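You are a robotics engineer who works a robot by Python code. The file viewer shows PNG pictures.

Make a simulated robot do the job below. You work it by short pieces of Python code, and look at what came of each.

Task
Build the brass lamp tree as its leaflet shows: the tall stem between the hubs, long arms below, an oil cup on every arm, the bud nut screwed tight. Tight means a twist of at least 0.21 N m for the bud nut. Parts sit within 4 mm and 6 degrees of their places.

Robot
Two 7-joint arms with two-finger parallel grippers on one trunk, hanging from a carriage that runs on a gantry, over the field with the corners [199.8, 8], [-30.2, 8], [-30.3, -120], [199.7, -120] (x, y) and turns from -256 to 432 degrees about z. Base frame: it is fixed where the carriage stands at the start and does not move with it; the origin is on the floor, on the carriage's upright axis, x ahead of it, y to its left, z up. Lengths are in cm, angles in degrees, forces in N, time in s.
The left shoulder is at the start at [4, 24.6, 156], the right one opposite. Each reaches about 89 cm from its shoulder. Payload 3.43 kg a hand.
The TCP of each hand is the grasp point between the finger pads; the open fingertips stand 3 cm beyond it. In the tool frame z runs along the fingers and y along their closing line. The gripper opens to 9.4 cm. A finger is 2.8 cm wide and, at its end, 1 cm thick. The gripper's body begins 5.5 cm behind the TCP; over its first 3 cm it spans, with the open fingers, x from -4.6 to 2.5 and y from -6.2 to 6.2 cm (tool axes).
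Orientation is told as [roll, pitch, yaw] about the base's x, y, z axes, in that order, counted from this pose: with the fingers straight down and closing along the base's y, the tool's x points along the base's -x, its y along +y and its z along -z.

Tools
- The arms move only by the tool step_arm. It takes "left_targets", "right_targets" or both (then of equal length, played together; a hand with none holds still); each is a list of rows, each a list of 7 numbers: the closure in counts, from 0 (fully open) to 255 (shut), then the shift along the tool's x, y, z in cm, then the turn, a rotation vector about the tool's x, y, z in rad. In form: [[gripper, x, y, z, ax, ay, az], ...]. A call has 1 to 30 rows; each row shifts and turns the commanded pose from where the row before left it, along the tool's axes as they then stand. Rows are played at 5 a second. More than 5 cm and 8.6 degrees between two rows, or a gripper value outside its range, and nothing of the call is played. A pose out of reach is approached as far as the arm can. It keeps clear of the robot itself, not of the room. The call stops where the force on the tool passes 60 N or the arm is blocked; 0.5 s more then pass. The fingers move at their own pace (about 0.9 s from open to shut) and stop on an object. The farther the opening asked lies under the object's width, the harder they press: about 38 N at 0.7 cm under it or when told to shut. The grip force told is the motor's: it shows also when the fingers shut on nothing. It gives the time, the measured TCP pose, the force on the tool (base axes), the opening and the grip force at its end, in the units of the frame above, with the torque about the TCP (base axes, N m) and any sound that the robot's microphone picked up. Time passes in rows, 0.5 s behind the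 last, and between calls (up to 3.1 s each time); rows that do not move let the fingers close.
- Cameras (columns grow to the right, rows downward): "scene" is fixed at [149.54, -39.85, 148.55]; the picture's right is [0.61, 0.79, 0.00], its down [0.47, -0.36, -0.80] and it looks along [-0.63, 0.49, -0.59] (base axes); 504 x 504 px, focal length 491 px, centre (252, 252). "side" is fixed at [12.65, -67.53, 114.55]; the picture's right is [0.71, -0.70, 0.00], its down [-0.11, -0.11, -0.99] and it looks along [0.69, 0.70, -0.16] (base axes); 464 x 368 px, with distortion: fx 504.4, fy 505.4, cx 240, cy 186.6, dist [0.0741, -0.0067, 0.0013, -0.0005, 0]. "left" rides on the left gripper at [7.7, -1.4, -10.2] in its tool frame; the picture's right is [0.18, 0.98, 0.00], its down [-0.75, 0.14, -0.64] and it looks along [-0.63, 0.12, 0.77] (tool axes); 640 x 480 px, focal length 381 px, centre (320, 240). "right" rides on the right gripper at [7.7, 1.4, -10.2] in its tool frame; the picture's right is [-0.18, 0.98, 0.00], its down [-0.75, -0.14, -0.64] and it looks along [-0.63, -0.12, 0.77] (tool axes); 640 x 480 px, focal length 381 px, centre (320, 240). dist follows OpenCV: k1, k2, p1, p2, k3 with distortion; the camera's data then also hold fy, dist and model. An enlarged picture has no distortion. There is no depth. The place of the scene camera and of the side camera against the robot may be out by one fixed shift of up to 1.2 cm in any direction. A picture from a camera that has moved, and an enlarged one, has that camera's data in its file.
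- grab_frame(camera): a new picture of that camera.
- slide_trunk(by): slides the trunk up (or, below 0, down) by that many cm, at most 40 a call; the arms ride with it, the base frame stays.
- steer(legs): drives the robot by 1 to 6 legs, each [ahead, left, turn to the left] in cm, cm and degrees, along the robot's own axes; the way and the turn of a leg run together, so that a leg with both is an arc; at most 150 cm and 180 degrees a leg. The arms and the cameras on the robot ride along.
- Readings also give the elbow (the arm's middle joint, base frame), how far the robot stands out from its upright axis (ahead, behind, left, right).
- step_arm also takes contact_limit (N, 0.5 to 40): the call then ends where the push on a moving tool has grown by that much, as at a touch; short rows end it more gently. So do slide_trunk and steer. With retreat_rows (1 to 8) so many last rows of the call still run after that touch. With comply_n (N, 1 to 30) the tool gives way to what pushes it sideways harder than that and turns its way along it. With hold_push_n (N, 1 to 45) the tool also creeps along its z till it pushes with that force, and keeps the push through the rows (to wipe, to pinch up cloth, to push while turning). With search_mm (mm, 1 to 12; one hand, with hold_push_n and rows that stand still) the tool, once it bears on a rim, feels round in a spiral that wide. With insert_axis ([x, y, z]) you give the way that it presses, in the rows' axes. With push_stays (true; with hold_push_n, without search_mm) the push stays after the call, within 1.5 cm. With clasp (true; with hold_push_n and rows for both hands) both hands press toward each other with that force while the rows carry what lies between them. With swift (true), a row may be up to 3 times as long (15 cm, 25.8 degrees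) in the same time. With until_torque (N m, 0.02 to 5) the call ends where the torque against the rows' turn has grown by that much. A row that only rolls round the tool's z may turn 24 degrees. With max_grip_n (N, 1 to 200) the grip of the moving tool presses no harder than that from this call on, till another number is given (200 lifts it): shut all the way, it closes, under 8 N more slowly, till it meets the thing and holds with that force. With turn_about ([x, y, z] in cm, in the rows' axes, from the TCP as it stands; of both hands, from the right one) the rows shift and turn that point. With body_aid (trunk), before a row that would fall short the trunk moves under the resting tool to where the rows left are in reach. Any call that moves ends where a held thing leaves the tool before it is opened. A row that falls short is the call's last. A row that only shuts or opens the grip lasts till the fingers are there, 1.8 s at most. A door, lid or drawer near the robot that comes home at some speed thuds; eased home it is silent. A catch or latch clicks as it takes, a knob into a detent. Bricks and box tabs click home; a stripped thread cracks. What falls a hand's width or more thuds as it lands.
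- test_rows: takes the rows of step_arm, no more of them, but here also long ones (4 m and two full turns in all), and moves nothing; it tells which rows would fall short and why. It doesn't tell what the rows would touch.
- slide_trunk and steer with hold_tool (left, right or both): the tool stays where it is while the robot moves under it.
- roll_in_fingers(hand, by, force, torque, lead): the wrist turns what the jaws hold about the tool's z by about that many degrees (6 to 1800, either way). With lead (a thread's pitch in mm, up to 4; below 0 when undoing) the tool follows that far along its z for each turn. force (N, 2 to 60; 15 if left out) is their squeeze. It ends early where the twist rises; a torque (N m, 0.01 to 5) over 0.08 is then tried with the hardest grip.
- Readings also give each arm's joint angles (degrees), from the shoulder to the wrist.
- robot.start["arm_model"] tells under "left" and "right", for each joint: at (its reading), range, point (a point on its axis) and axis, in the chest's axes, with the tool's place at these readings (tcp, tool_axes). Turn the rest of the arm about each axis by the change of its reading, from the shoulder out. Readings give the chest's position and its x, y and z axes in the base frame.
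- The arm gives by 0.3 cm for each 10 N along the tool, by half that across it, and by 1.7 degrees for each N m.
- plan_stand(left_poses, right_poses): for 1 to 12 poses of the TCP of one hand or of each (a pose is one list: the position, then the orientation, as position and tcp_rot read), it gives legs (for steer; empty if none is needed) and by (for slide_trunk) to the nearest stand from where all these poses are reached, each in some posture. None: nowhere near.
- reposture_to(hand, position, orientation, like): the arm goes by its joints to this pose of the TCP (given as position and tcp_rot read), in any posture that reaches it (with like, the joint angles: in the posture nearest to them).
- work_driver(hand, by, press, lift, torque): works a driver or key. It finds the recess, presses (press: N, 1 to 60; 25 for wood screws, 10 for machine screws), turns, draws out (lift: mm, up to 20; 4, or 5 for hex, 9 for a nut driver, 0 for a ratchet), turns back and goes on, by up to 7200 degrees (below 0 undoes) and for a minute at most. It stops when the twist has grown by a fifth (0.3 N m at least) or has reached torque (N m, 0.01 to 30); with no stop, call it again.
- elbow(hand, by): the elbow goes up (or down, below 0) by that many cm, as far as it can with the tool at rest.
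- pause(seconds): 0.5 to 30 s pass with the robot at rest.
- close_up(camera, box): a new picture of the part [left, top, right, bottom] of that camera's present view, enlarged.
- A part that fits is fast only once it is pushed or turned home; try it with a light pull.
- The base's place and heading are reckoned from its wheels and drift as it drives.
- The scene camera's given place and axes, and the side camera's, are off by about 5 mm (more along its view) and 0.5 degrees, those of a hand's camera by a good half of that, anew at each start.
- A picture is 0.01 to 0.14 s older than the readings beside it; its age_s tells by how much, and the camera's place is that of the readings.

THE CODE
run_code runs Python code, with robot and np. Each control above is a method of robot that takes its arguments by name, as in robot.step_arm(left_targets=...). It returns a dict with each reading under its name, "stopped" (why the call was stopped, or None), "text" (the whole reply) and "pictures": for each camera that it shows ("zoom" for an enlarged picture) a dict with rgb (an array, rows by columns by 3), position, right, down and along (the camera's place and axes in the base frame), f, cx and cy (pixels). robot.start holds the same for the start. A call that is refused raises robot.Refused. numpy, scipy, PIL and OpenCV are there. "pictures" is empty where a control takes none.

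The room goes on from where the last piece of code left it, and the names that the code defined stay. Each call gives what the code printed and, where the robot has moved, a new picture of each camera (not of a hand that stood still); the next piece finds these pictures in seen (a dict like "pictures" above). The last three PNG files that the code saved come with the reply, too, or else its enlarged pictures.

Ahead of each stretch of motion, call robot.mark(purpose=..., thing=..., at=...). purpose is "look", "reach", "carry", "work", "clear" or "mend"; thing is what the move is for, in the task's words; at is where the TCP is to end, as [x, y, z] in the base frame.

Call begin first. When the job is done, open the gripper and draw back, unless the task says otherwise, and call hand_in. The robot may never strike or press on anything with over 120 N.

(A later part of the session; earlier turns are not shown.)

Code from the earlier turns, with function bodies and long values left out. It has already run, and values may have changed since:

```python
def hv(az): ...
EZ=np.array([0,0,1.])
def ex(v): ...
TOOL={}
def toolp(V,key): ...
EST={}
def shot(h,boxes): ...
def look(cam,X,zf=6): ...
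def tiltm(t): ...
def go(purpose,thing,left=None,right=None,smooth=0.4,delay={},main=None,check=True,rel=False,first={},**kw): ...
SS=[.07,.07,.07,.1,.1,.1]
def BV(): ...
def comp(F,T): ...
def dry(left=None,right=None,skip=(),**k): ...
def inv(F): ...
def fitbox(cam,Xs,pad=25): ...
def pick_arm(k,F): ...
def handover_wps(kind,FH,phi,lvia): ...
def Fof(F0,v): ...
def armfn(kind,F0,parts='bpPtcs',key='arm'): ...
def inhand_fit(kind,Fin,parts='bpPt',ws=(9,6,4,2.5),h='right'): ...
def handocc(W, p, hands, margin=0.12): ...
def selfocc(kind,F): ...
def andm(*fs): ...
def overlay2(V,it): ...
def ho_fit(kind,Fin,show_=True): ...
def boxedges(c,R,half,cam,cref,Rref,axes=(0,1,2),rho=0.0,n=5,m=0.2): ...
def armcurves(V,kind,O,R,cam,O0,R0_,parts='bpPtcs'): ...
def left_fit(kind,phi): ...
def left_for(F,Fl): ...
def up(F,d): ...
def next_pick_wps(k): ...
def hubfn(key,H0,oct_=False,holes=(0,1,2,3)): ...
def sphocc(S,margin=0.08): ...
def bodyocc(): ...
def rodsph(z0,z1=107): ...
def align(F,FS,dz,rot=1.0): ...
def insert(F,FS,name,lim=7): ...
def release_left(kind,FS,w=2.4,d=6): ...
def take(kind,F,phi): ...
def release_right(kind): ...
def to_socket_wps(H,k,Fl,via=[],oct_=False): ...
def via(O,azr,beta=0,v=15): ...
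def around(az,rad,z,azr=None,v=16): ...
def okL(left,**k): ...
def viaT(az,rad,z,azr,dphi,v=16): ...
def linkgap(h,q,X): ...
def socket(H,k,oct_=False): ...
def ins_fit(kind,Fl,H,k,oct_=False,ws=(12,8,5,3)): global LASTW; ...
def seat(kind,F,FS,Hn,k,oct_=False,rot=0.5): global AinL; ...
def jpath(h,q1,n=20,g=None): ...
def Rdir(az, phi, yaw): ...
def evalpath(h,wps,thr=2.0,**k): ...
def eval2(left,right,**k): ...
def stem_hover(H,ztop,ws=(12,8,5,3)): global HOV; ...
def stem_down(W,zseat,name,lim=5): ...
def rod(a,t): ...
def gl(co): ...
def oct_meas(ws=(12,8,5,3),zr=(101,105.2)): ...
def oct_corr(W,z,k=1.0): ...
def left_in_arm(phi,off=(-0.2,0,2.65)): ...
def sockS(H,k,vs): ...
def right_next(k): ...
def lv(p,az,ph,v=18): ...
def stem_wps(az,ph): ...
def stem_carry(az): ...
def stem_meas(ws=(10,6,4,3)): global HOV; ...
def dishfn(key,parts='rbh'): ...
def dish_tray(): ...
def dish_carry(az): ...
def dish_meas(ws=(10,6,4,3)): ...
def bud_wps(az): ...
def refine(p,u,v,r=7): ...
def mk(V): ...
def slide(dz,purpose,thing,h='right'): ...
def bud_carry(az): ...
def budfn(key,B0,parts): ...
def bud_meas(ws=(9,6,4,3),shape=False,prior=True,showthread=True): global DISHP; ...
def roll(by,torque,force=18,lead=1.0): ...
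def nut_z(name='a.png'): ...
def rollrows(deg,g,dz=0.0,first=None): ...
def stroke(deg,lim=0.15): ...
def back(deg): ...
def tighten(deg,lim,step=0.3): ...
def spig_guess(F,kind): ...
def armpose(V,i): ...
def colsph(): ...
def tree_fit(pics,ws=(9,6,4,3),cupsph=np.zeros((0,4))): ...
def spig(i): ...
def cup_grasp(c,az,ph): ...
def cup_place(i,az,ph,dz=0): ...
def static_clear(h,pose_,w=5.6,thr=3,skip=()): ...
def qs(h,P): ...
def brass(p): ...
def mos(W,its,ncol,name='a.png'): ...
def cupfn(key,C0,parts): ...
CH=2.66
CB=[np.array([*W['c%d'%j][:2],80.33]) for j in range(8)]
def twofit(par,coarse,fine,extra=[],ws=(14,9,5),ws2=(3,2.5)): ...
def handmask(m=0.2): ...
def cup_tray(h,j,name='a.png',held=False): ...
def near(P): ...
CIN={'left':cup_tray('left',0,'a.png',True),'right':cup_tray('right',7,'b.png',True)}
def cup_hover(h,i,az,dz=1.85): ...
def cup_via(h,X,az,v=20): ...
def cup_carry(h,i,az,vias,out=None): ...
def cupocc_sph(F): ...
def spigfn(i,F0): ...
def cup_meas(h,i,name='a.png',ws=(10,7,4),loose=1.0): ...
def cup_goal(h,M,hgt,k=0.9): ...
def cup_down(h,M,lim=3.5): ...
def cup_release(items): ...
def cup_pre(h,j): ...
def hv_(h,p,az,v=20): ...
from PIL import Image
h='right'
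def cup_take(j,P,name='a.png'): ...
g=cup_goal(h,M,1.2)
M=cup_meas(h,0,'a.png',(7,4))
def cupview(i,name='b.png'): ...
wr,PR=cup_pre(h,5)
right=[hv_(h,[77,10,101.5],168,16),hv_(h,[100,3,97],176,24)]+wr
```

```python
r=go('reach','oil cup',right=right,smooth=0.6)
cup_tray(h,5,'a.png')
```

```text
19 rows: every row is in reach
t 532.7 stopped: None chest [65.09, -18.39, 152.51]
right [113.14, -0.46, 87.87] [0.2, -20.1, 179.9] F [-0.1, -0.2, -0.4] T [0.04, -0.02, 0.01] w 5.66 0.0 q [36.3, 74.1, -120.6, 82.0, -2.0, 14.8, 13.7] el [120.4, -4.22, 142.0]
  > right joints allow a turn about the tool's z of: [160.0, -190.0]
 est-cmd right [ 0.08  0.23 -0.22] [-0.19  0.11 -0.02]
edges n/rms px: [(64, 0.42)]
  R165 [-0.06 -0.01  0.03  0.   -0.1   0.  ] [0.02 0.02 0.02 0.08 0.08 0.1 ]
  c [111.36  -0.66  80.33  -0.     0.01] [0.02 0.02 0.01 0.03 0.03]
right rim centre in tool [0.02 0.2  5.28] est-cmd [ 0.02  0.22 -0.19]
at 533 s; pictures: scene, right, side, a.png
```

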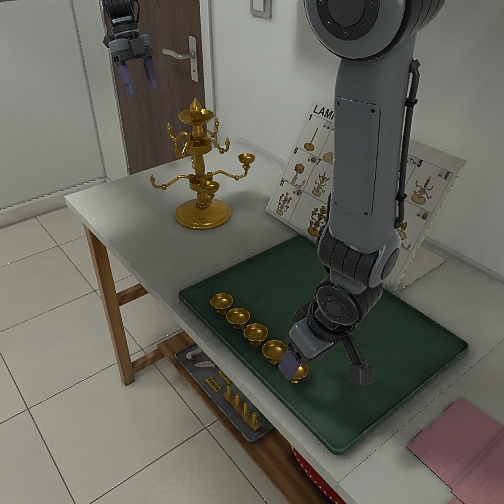

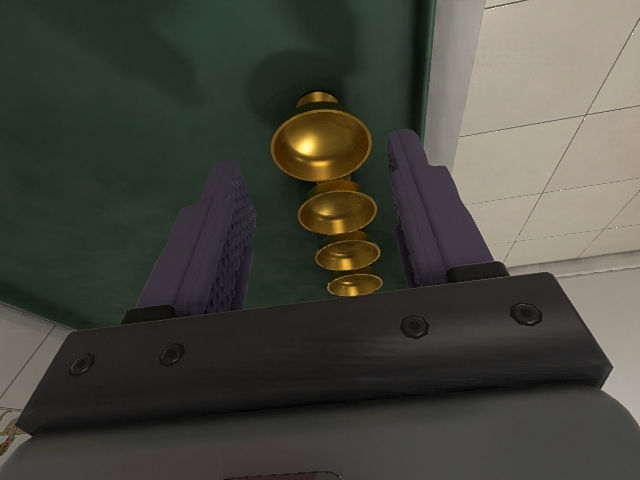

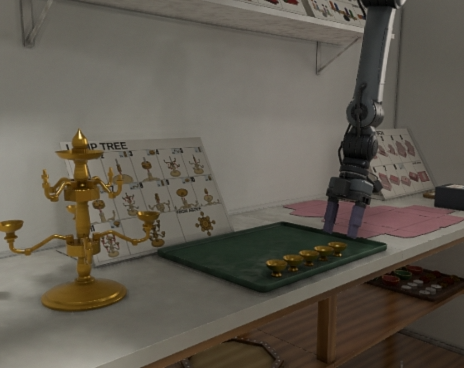

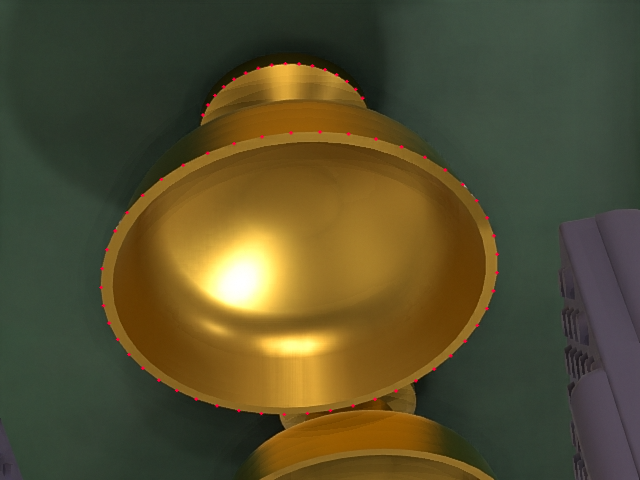

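```python
P5=cup_grasp(CB[5]+[0,0.03,0],180,20)
cup_take(5,P5)
wps=cup_carry(h,3,110,[cup_via(h,[102,-0.8,91.5],172,22),cup_via(h,[72,-0.5,97],130,25),cup_via(h,[57,2,97.5],114,18)])
dry(right=wps,smooth=0.6,skip=('table',))
```

```text
6 rows: every row is in reach
t 534.1 stopped: None chest [65.08, -18.39, 152.51]
right [111.99, -0.59, 85.19] [0.2, -20.2, 179.9] F [0.1, 0.0, 0.1] T [-0.02, 0.01, 0.02] w 5.66 0.0 q [32.6, 68.9, -119.8, 77.0, 0.8, 14.8, 15.8] el [119.24, -3.49, 139.31]
  > right joints allow a turn about the tool's z of: [170.0, -200.0]
 est-cmd right [0.   0.08 0.05] [-0.36  0.22 -0.08]
t 535.7 stopped: None chest [65.08, -18.39, 152.51]
right [112.0, -0.63, 85.18] [-0.2, -20.5, -180.0] F [0.1, 0.2, 0.6] T [0.03, 0.02, 0.01] w 4.27 9.7 q [32.3, 69.0, -119.7, 76.9, 1.4, 15.0, 15.8] el [119.35, -3.57, 139.13]
  > right joints allow a turn about the tool's z of: [170.0, -200.0]
 est-cmd right [-0.04  0.04  0.03] [-0.06  0.48 -0.09]
edges n/rms px: [(48, 0.23)]
  R167 [ 0.03 -0.03 -0.01 -0.   -0.02  0.  ] [0.06 0.06 0.02 0.1  0.1  0.1 ]
  c [111.29  -0.61  80.33  -0.09   0.3 ] [0.06 0.06 0.01 0.16 0.13]
right rim centre in tool [ 0.08 -0.    2.28] est-cmd [-0.01  0.01  0.02]
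axis in tool [-0.34 -0.   -0.94]
24 rows: every row is in reach
clearances: [((0.78, 0), ('r', 'held', 'cup4')), ((0.93, 23), ('r', 'held', 'arm3')), ((2.02, 1), ('r', 'fing', 'cup4'))]
at 536 s; pictures: scene, right, side, a.png
```

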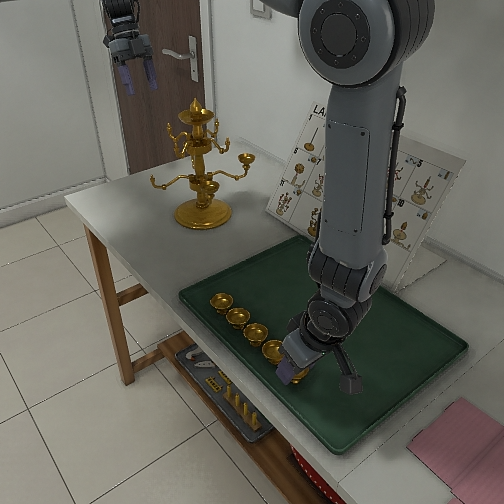

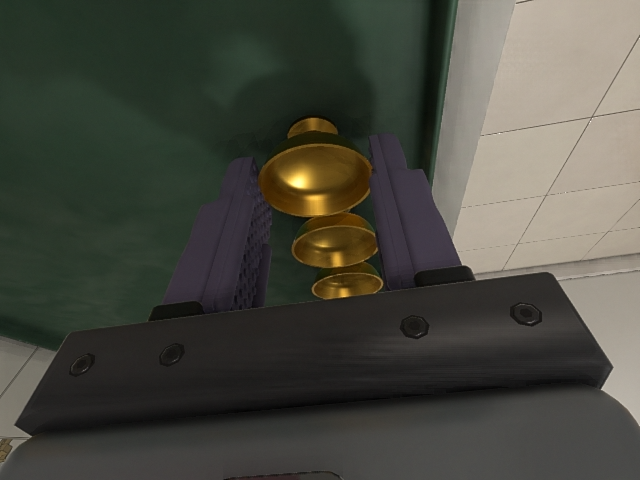

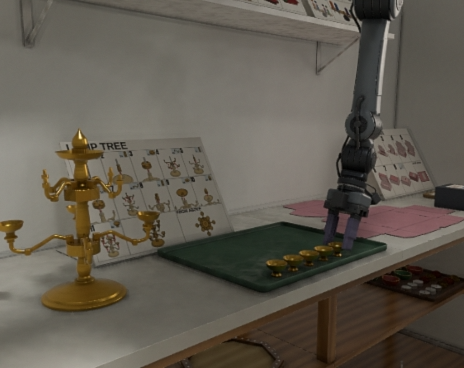

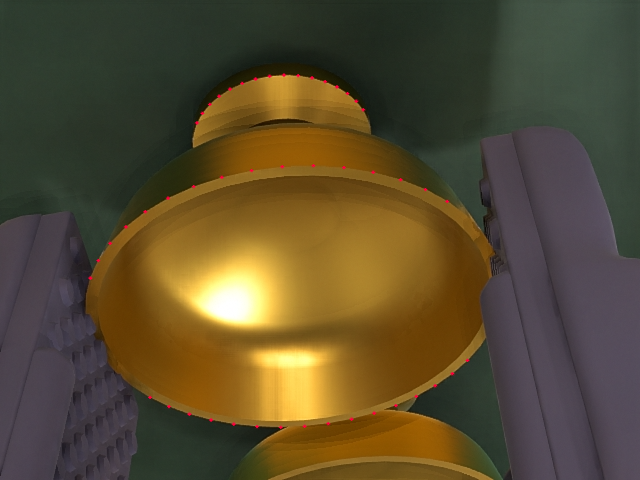

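```python
r=go('carry','oil cup',right=wps,smooth=0.6)
M=cup_meas(h,3,'a.png')
```

```text
24 rows: every row is in reach
t 541.0 stopped: None chest [65.08, -18.39, 152.5]
right [51.71, 5.08, 98.97] [-2.0, -22.4, 110.9] F [0.9, -0.7, -1.0] T [0.0, -0.02, 0.02] w 4.26 11.5 q [21.2, 7.6, -93.4, 95.6, 14.0, -83.7, 64.3] el [89.43, -0.21, 120.56]
  > right joints allow a turn about the tool's z of: [180.0, -360.0]
 est-cmd right [-0.07 -0.2   0.35] [0.13 0.16 0.26]
edges n/rms px: [(34, 1.04), (32, 1.11), (28, 1.0), (30, 0.86), (30, 1.07), (31, 0.88)]
  R168 [ 0.11  0.09 -0.15  0.16  0.09  0.01] [0.01 0.02 0.02 0.09 0.09 0.1 ]
  c [51.59  6.23 94.07  5.23  0.19] [0.01 0.01 0.01 0.17 0.18]
  sp [ 0.08 -0.06 -0.01] [0.01 0.01 0.01]
right foot: lateral [-0.09  0.09  0.  ] height over collar 2.13 tilt vs spigot [2.73 1.16] est-cmd [ 0.04 -0.11  0.2 ]
at 541 s; pictures: scene, right, side, a.png
```

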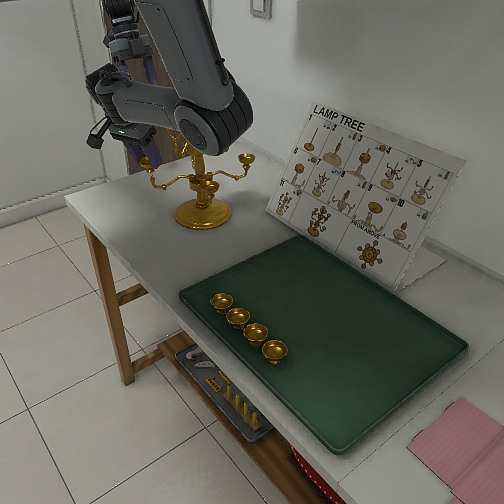

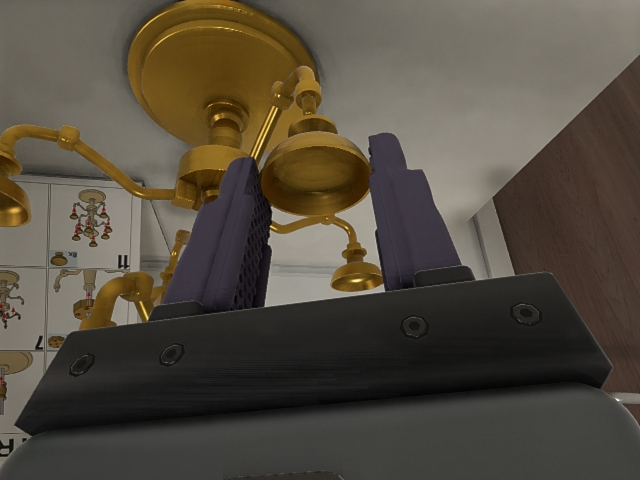

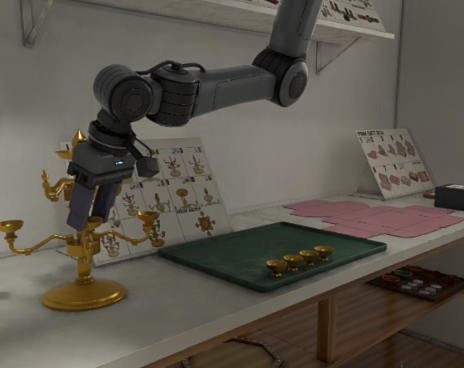

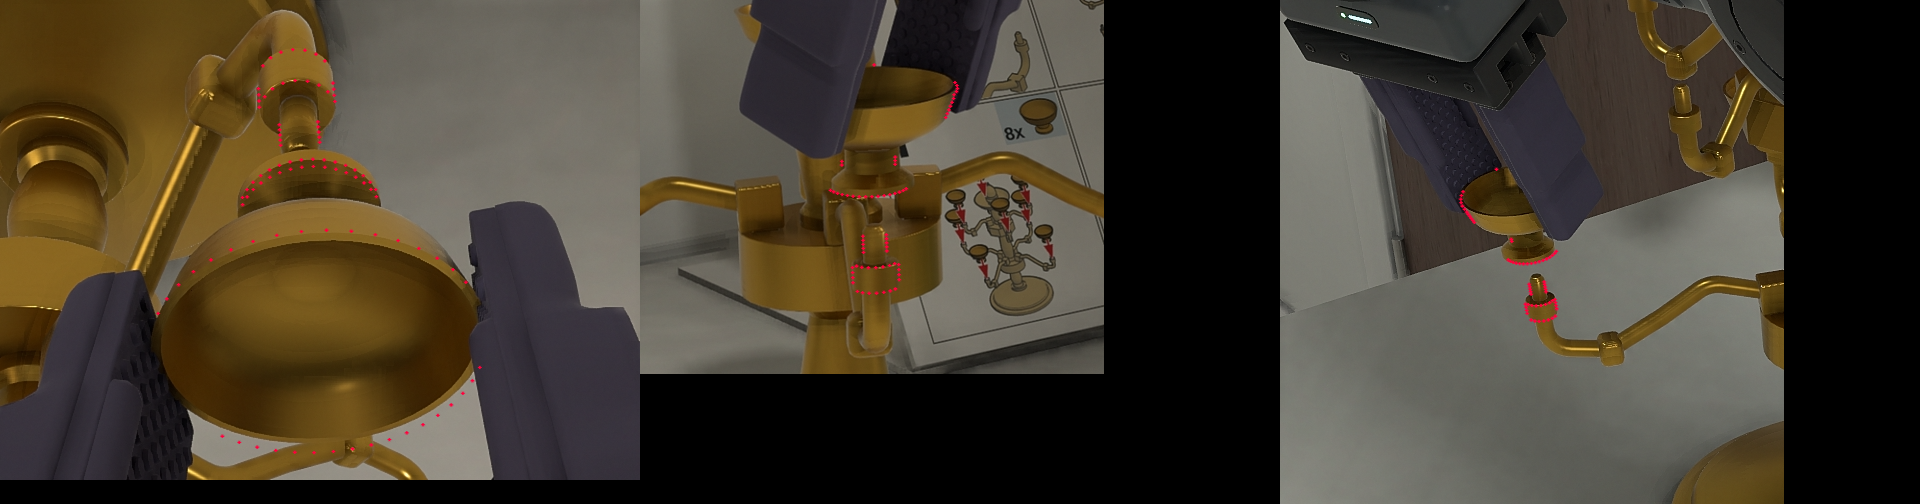

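```python
def cup_inhand(h,name='b.png',guess=(0,)):
    # refit the cup's pose in the tool from the hand camera alone
    Fc=comp(EST[h],CIN[h]);C0=Fc[0]
    p,=shot(h,[fitbox(h,[C0+2.5*hv(a)+[0,0,2.66] for a in range(0,360,45)]+[C0+1.3*hv(a) for a in range(0,360,90)],14)]);k=p['key'];oc=handmask(0.1)
    out=[]
    for g in guess:
        rim=CIN[h][0]+CH*CIN[h][1][:,2];Rg=ex([0,g,0])@CIN[h][1];Cg=(rim-CH*Rg[:,2],Rg);F=comp(EST[h],Cg);tl=np.degrees(np.cross(EZ,F[1][:,2]))[:2]
        its=[(p,cupfn('c',F[0],'ofB'),oc)]
        W=twofit({k:(np.zeros(6),np.array(SS)*0.01),'c':([*F[0],*tl],[.2,.2,.2,8,8])},its,its,[],(10,7,4),(3,2.5))
        Cin=comp(inv(toolp(W,k)),(W['c'][:3],tiltm(W['c'][3:5])));a=Cin[1][:,2]
        print(g,'rim',Cin[0]+CH*a,'axis',a,'pitch',np.degrees(np.arctan2(-a[0],-a[2])));out.append((Cin,W,its))
    return out
o=cup_inhand(h,guess=(5,9))
mos(o[-1][1],o[-1][2],1,'b.png')
```

```text
edges n/rms px: [(58, 1.39)]
  R168 [ 0. -0. -0. -0. -0. -0.] [0. 0. 0. 0. 0. 0.]
  c [51.56  6.05 94.06  0.   -1.08] [0.01 0.02 0.02 0.1  0.16]
5 rim [ 0.   -0.06  2.41] axis [-0.39 -0.01 -0.92] pitch 22.719297322346026
edges n/rms px: [(27, 1.27)]
  R168 [-0. -0. -0. -0.  0.  0.] [0. 0. 0. 0. 0. 0.]
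  c [51.81  5.8  94.11 -1.72 -5.57] [0.01 0.02 0.02 0.11 0.18]
9 rim [ 0.15 -0.05  2.32] axis [-0.44  0.05 -0.9 ] pitch 25.879070648254707
at 541 s; pictures: b.png
```

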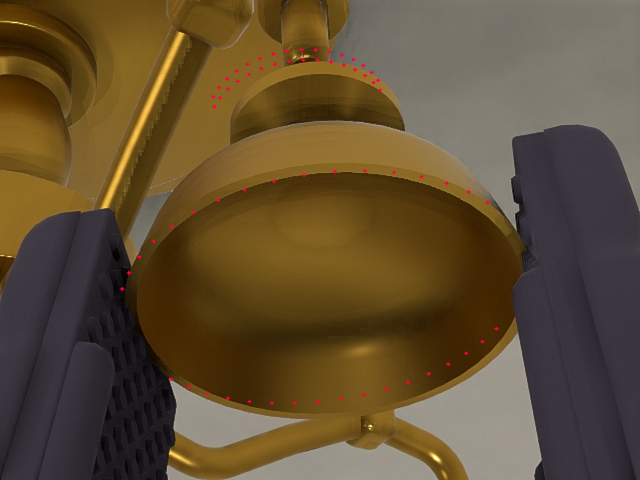

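```python
Fc=comp(EST[h],CIN[h]);C0=Fc[0]
p,=shot(h,[fitbox(h,[C0+2.5*hv(a)+[0,0,2.66] for a in range(0,360,45)]+[C0+1.3*hv(a) for a in range(0,360,90)],14)]);k=p['key']
V=dict(BV());V[k]=np.zeros(6);F=comp(toolp(V,k),CIN[h]);V['c']=np.r_[F[0],np.degrees(np.cross(EZ,F[1][:,2]))[:2]]
mos(V,[(p,cupfn('c',F[0],'ofB'),handmask(0.1))],1,'b.png');print(V['c'])
```

```text
[51.53  6.03 94.15  2.63 -0.8 ]
at 541 s; pictures: b.png
```

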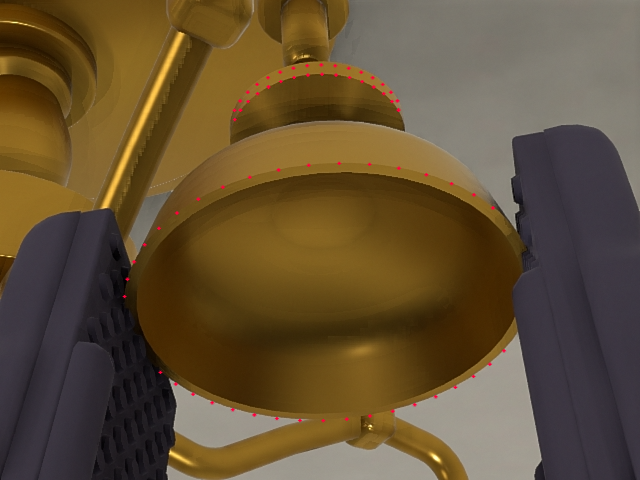

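```python
EST[h]=TOOL[k]
M=cup_meas(h,3,'a.png',(5,4),loose=0.3)
```

```text
edges n/rms px: [(64, 0.85), (32, 1.11), (32, 0.88), (30, 0.85), (30, 0.67), (31, 0.75)]
  R168 [ 0.1   0.06 -0.07  0.1   0.05  0.  ] [0.01 0.01 0.01 0.09 0.08 0.1 ]
  c [51.63  6.08 94.07  2.53 -0.81] [0.01 0.01 0.01 0.13 0.13]
  sp [ 0.07 -0.04 -0.  ] [0.01 0.01 0.01]
right foot: lateral [-0.04 -0.08 -0.  ] height over collar 2.13 tilt vs spigot [0.04 0.16] est-cmd [ 0.04 -0.14  0.28]
at 541 s; pictures: a.png
```

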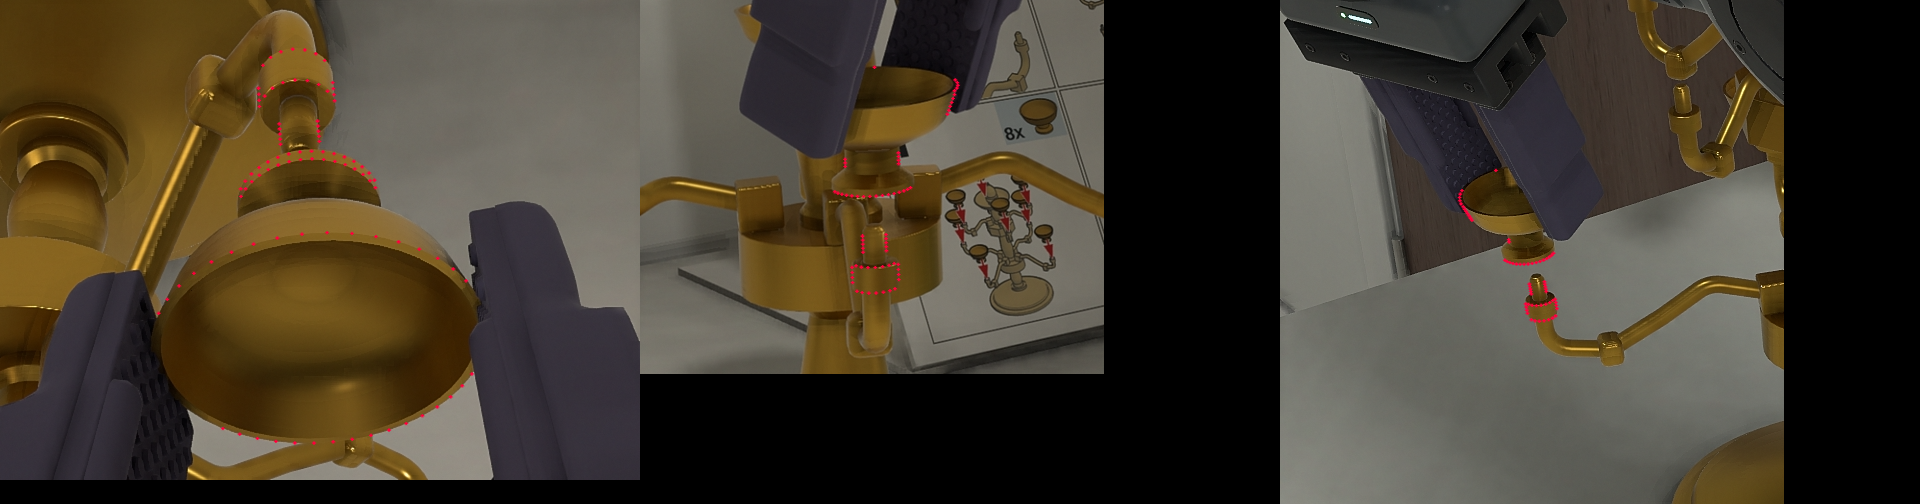

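```python
g=cup_goal(h,M,1.2); go('carry','oil cup',**{h:[(*g,None,2.0)]})
M=cup_meas(h,3,'a.png',(5,4),loose=0.3)
```

```text
5 rows: every row is in reach
t 542.3 stopped: None chest [65.08, -18.39, 152.5]
right [51.84, 5.42, 97.98] [-2.0, -22.4, 110.9] F [0.4, 0.3, -0.1] T [-0.01, 0.01, 0.02] w 4.26 11.1 q [20.9, 7.4, -93.3, 93.9, 13.9, -82.1, 64.3] el [89.58, -0.49, 120.64]
  > right joints allow a turn about the tool's z of: [170.0, -360.0]
 est-cmd right [ 0.    0.08 -0.03] [0.15 0.16 0.29]
edges n/rms px: [(59, 1.0), (19, 0.96), (31, 0.98), (29, 1.12), (27, 0.61), (31, 0.52)]
  R169 [-0.07 -0.02 -0.01  0.16  0.11  0.01] [0.01 0.01 0.01 0.09 0.09 0.1 ]
  c [51.61  6.26 93.1   2.74 -0.65] [0.01 0.01 0.01 0.15 0.13]
  sp [ 0.03 -0.02 -0.01] [0.01 0.01 0.01]
right foot: lateral [-0.04  0.03  0.  ] height over collar 1.17 tilt vs spigot [0.25 0.32] est-cmd [-0.07  0.06 -0.04]
at 542 s; pictures: scene, right, side, a.png
```

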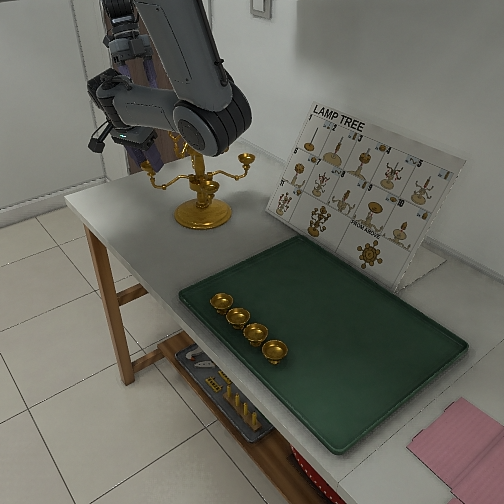

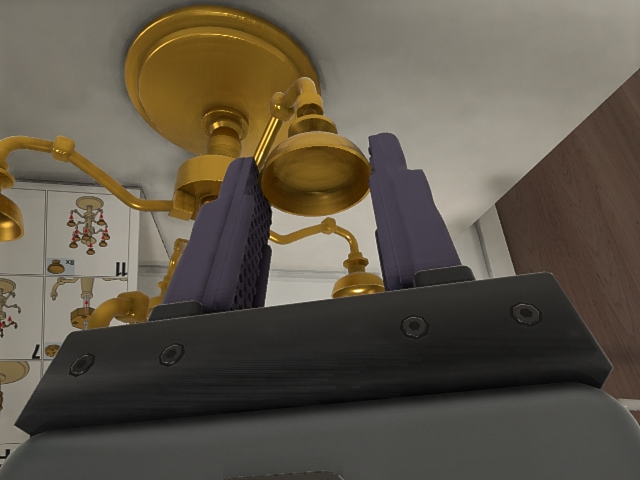

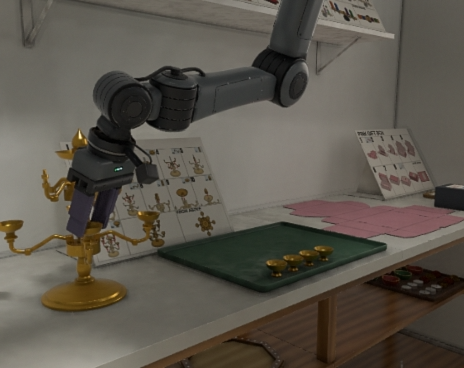

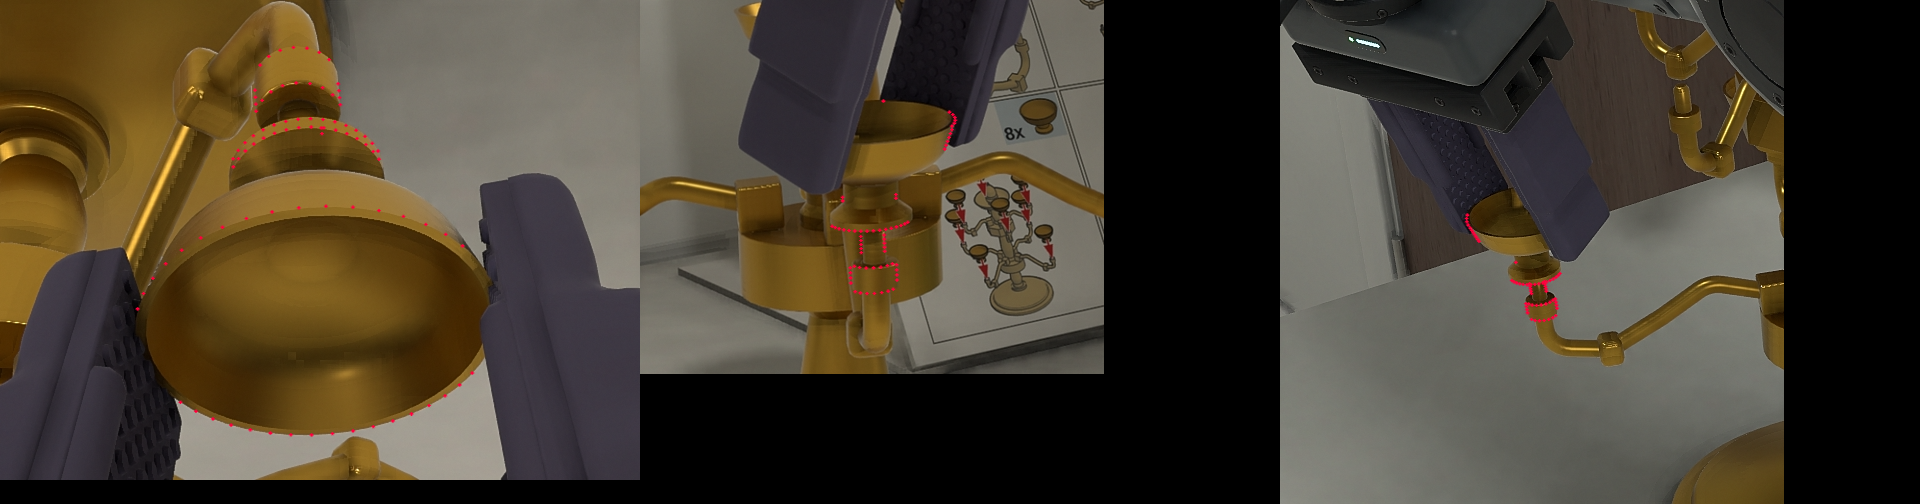

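```python
hg=cup_down(h,M);cupview(3)
```

```text
t 543.8 stopped: None chest [65.08, -18.39, 152.51]
right [51.92, 5.44, 96.63] [-1.9, -22.4, 110.8] F [1.1, -0.7, 2.7] T [0.06, 0.0, -0.02] w 4.26 11.4 q [20.4, 7.2, -93.4, 91.7, 14.0, -80.1, 64.4] el [89.27, -0.72, 120.72]
  > right joints allow a turn about the tool's z of: [160.0, -360.0]
 est-cmd right [ 0.09 -0.03  0.11] [0.16 0.26 0.22]
height now -0.07824730645297166
at 544 s; pictures: scene, right, side, b.png
```

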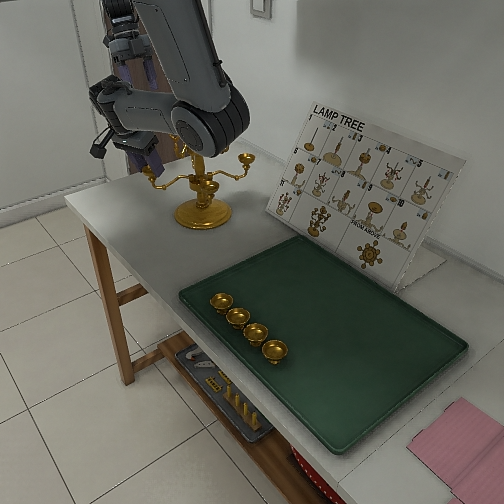

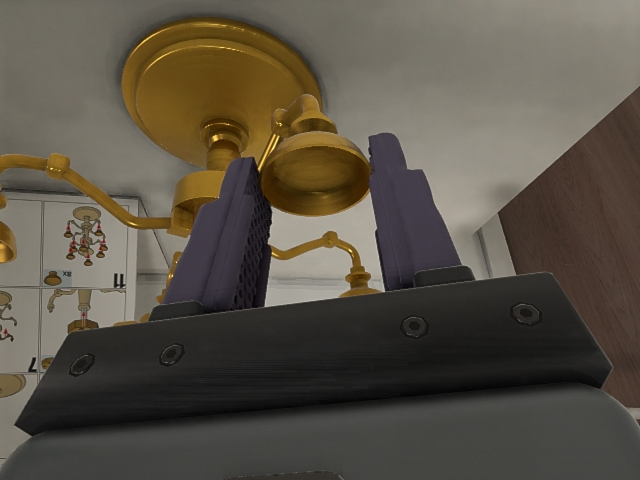

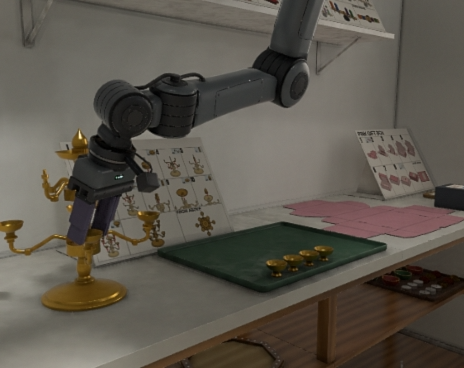

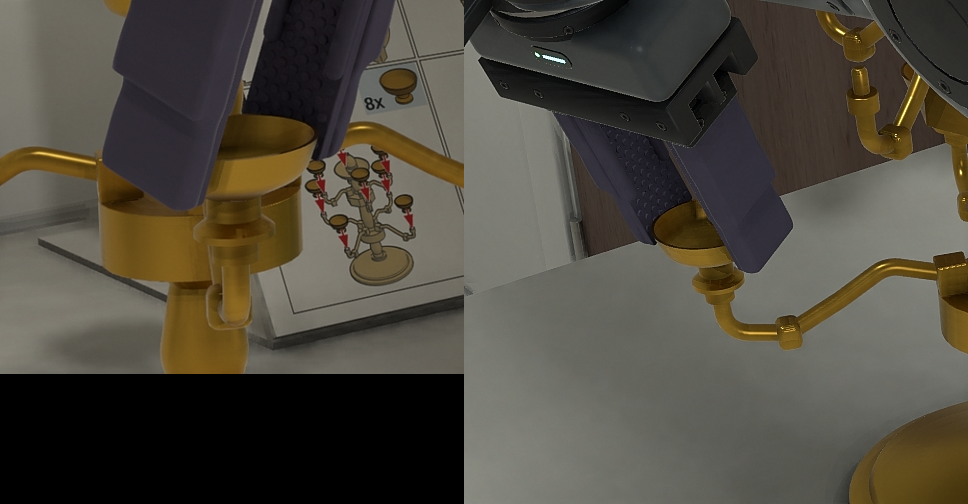

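```python
cup_release({h:3})
wr,PR=cup_pre(h,4)
right=[hv_(h,[57,-0.5,102],113,14),hv_(h,[72,-2,101],132,24),hv_(h,[98,-1,96.5],170,24)]+wr
dry(right=right,smooth=0.6)
cupview(3)
```

```text
6 rows: every row is in reach
t 545.5 stopped: None chest [65.09, -18.39, 152.5]
right [52.38, 3.92, 100.31] [-1.9, -22.4, 110.8] F [0.1, -0.5, 0.1] T [0.0, -0.01, -0.01] w 5.66 0.1 q [22.4, 8.6, -95.8, 99.4, 15.6, -86.5, 65.1] el [89.91, 0.33, 120.74]
  > right joints allow a turn about the tool's z of: [190.0, -360.0]
 est-cmd right [0.13 0.05 0.05] [0.14 0.26 0.2 ]
21 rows: every row is in reach
clearances: [((2.25, 20), ('r', 'fing', 'cup4'))]
at 546 s; pictures: scene, right, side, b.png
```

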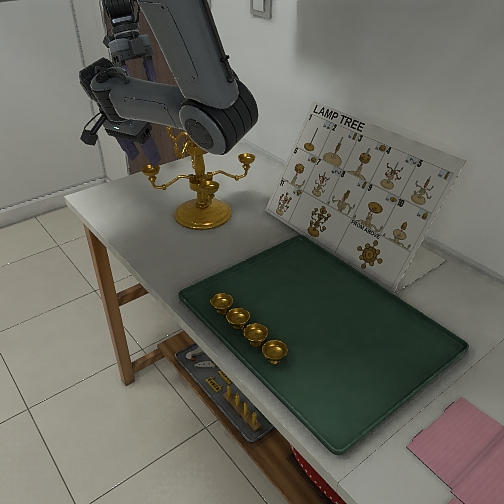

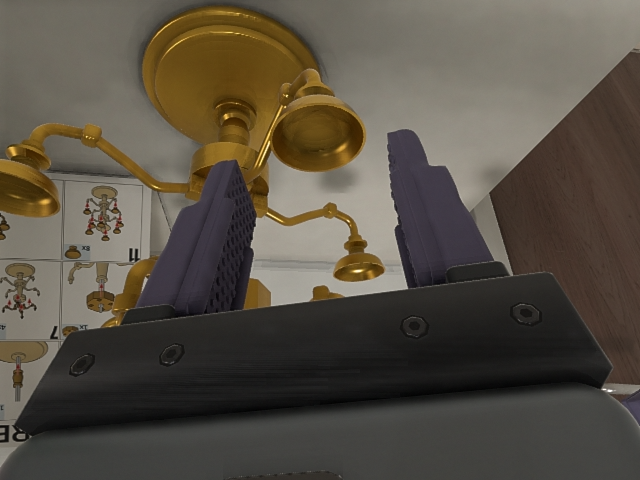

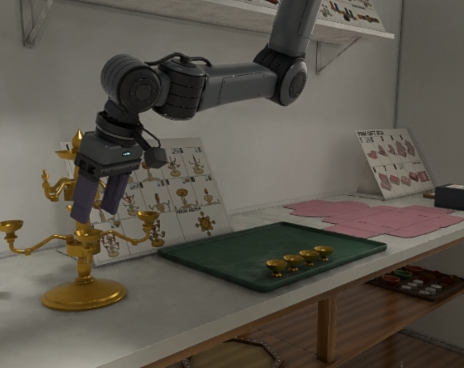

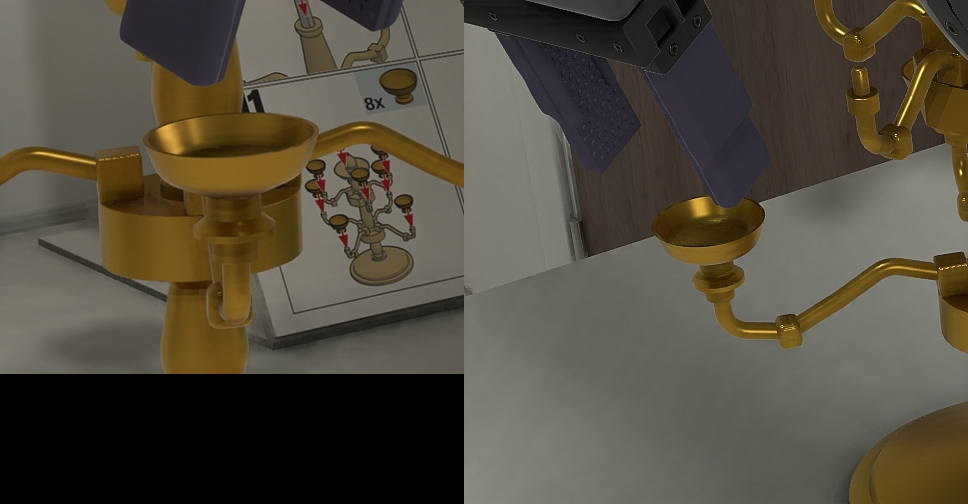

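```python
r=go('reach','oil cup',right=right,smooth=0.6)
cup_tray(h,4,'a.png')
```

```text
21 rows: every row is in reach
t 550.0 stopped: None chest [65.08, -18.38, 152.58]
right [107.82, -0.46, 88.0] [-0.3, -20.2, -179.7] F [0.1, 0.8, -1.1] T [0.0, 0.01, 0.01] w 5.66 0.1 q [38.1, 72.6, -122.4, 88.9, -1.4, 6.9, 15.0] el [120.27, -3.26, 141.46]
  > right joints allow a turn about the tool's z of: [160.0, -190.0]
 est-cmd right [ 0.06  0.19 -0.13] [0.29 0.2  0.16]
edges n/rms px: [(64, 0.34)]
  R172 [ 0.04 -0.1  -0.1   0.   -0.11  0.01] [0.02 0.02 0.02 0.08 0.08 0.1 ]
  c [105.96  -0.65  80.33  -0.     0.01] [0.02 0.02 0.01 0.03 0.03]
right rim centre in tool [-0.08  0.1   5.27] est-cmd [ 0.11  0.09 -0.23]
at 550 s; pictures: scene, right, side, a.png
```

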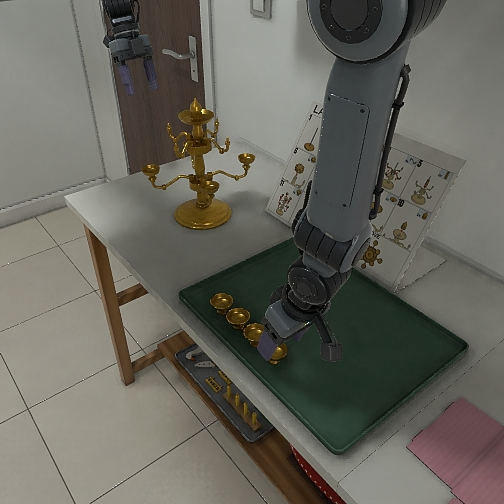

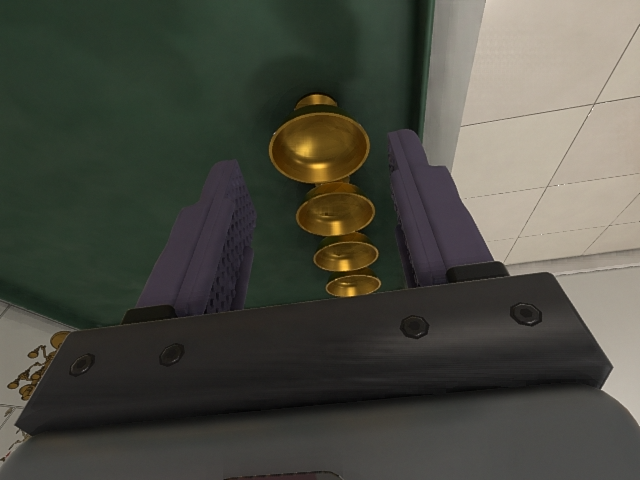

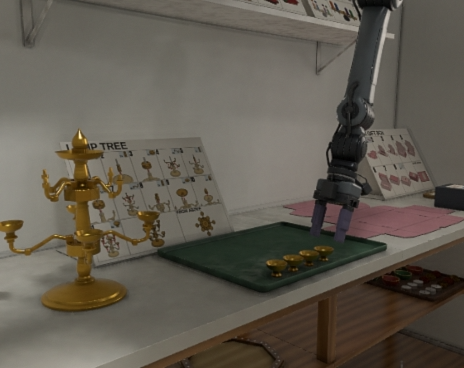

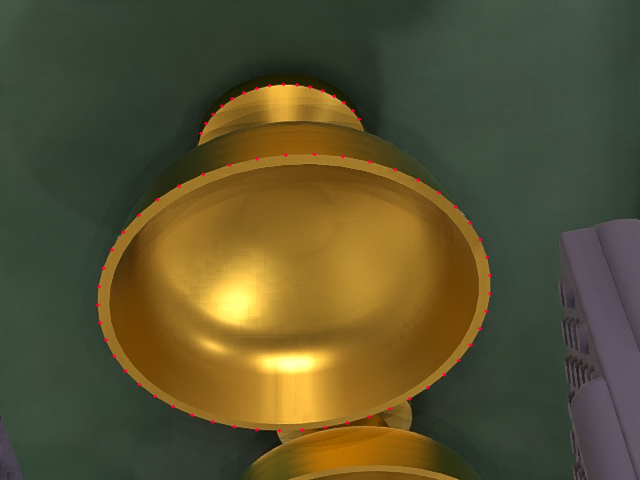

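```python
P4=cup_grasp(CB[4]+[0,0.03,0],180,20)
cup_take(4,P4)
wps=cup_carry(h,5,122,[cup_via(h,[98,3,93],174,22),cup_via(h,[75,19,106],150,25),cup_via(h,[62,26.5,107.5],132,18)])
dry(right=wps,smooth=0.6,skip=('table',))
```

```text
6 rows: every row is in reach
t 551.6 stopped: None chest [65.08, -18.39, 152.58]
right [106.46, -0.69, 85.27] [0.4, -20.1, 180.0] F [-0.2, 0.1, 0.0] T [-0.02, 0.01, 0.01] w 5.66 0.1 q [35.1, 67.2, -121.5, 84.0, 0.0, 6.8, 17.2] el [118.7, -2.48, 138.6]
  > right joints allow a turn about the tool's z of: [170.0, -200.0]
 est-cmd right [-0.17 -0.01  0.1 ] [-0.11  0.21  0.31]
t 553.6 stopped: None chest [65.08, -18.39, 152.58]
right [106.42, -0.56, 85.26] [0.4, -20.1, 180.0] F [-0.2, 0.2, -0.3] T [0.03, -0.01, 0.03] w 4.28 11.6 q [35.1, 67.4, -121.5, 84.2, -0.1, 6.8, 17.1] el [118.69, -2.57, 138.95]
  > right joints allow a turn about the tool's z of: [170.0, -200.0]
 est-cmd right [-0.13  0.07  0.15] [-0.06  0.25  0.28]
edges n/rms px: [(48, 0.21)]
  R174 [ 0.02 -0.02 -0.05  0.   -0.02  0.  ] [0.06 0.06 0.02 0.1  0.1  0.1 ]
  c [105.92  -0.61  80.33  -0.1    0.26] [0.06 0.06 0.01 0.16 0.13]
right rim centre in tool [ 0.2  -0.    2.31] est-cmd [-0.11  0.04  0.1 ]
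axis in tool [-0.34  0.   -0.94]
25 rows: every row is in reach
clearances: [((0.91, 0), ('r', 'held', 'cup3')), ((0.93, 24), ('r', 'held', 'arm5')), ((2.05, 0), ('r', 'fing', 'cup3')), ((2.07, 27), ('r', 'held', 'dishp'))]
at 554 s; pictures: scene, right, side, a.png
```

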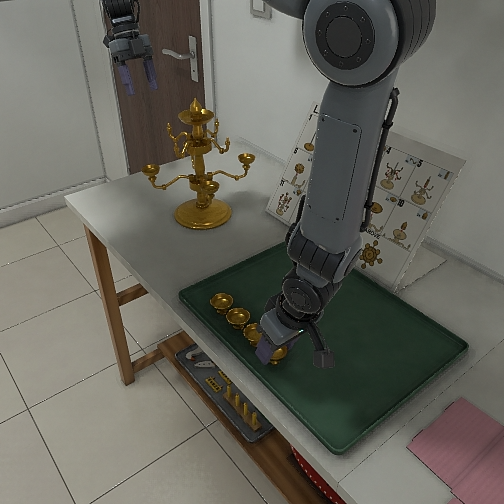

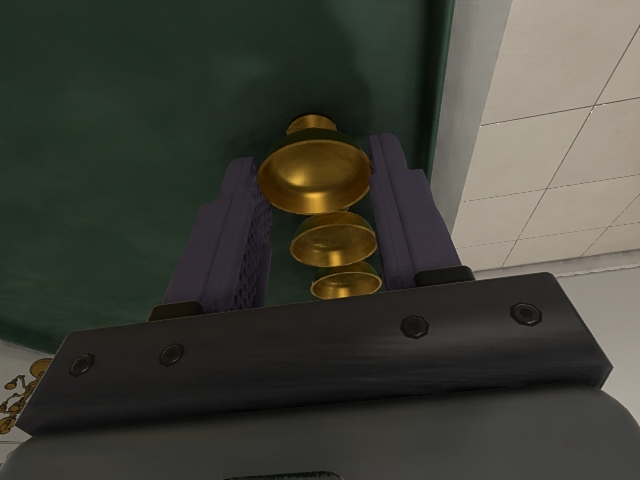

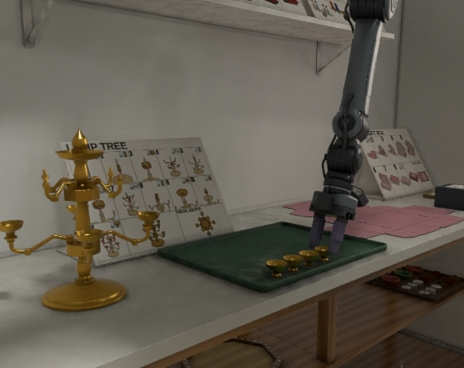

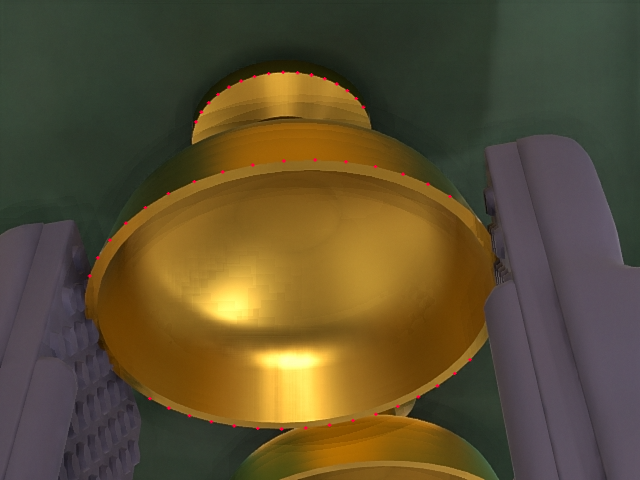

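```python
r=go('carry','oil cup',right=wps,smooth=0.6)
M=cup_meas(h,5,'a.png',(7,5,4),loose=0.3)
```

```text
25 rows: every row is in reach
t 558.9 stopped: None chest [65.09, -18.39, 152.53]
right [53.44, 24.6, 109.03] [1.1, -17.1, 122.0] F [0.0, -0.4, -1.0] T [0.0, 0.01, 0.06] w 4.27 11.2 q [67.5, 5.1, -94.4, 85.7, -68.3, -34.1, 135.9] el [86.33, 18.64, 139.3]
  > right joints allow a turn about the tool's z of: [50.0, -340.0]
 est-cmd right [ 0.06 -0.05  0.27] [0.18 0.25 0.27]
edges n/rms px: [(64, 0.8), (32, 0.91), (34, 0.56), (25, 0.5), (32, 0.3), (30, 0.65)]
  R175 [-0.02  0.05 -0.01  0.04 -0.03  0.  ] [0.01 0.01 0.01 0.09 0.08 0.1 ]
  c [ 53.18  24.93 104.14  -3.05  -1.07] [0.01 0.01 0.01 0.13 0.12]
  sp [-0.02 -0.01 -0.01] [0.01 0.01 0.01]
right foot: lateral [ 0.05 -0.    0.  ] height over collar 2.12 tilt vs spigot [-0.05  0.03] est-cmd [ 0.04 -0.    0.26]
at 559 s; pictures: scene, right, side, a.png
```

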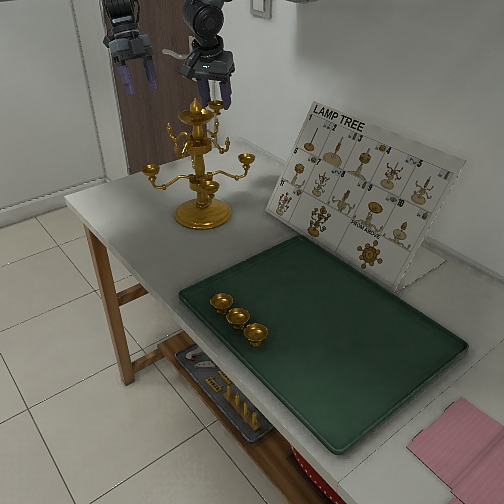

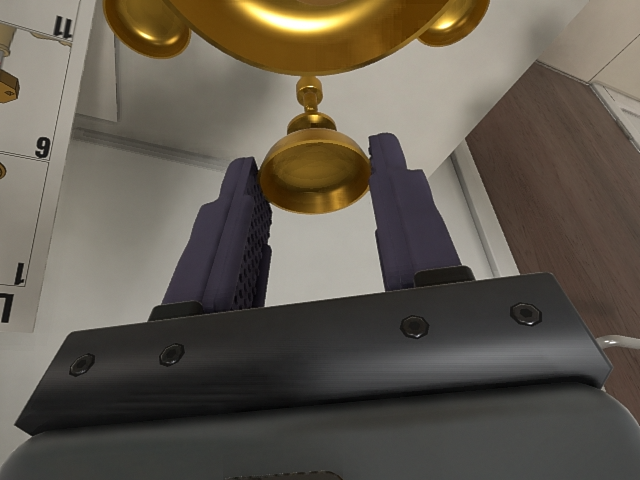

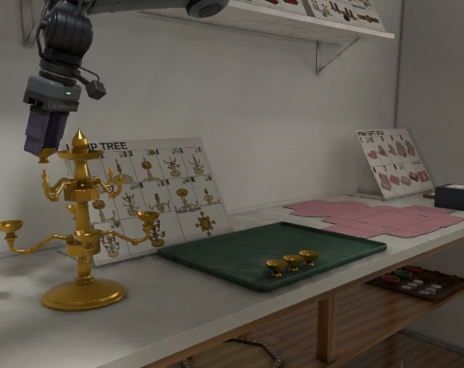

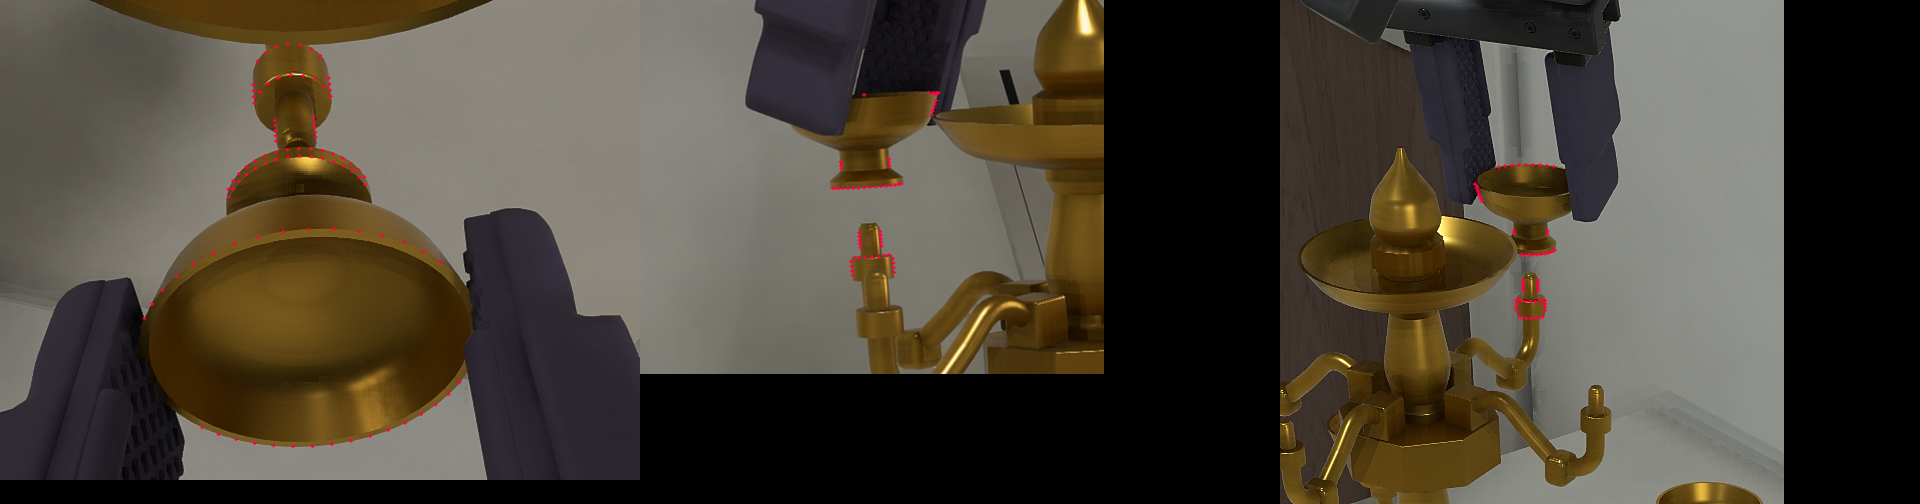

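```python
g=cup_goal(h,M,1.2); go('carry','oil cup',**{h:[(*g,None,2.0)]})
M=cup_meas(h,5,'a.png',(5,4),loose=0.3)
```

```text
5 rows: every row is in reach
t 560.2 stopped: None chest [65.06, -18.43, 152.33]
right [53.46, 24.52, 108.25] [1.1, -17.1, 122.0] F [-0.7, -0.2, -0.5] T [0.0, -0.01, 0.01] w 4.27 11.4 q [67.7, 4.9, -96.0, 85.3, -66.6, -33.6, 135.8] el [86.75, 18.46, 139.26]
  > right joints allow a turn about the tool's z of: [190.0, -340.0]
 est-cmd right [ 0.06 -0.08  0.08] [0.16 0.23 0.3 ]
edges n/rms px: [(65, 0.91), (16, 0.77), (24, 0.29), (25, 0.58), (27, 0.46), (32, 0.5)]
  R176 [-0.05 -0.02 -0.06  0.07 -0.01  0.  ] [0.01 0.01 0.01 0.09 0.09 0.1 ]
  c [ 53.16  24.78 103.24  -3.    -1.03] [0.01 0.01 0.01 0.13 0.13]
  sp [-0.02 -0.02 -0.01] [0.01 0.01 0.01]
right foot: lateral [ 0.02 -0.1   0.01] height over collar 1.22 tilt vs spigot [0.01 0.06] est-cmd [ 0.01 -0.11  0.03]
at 560 s; pictures: scene, right, side, a.png
```

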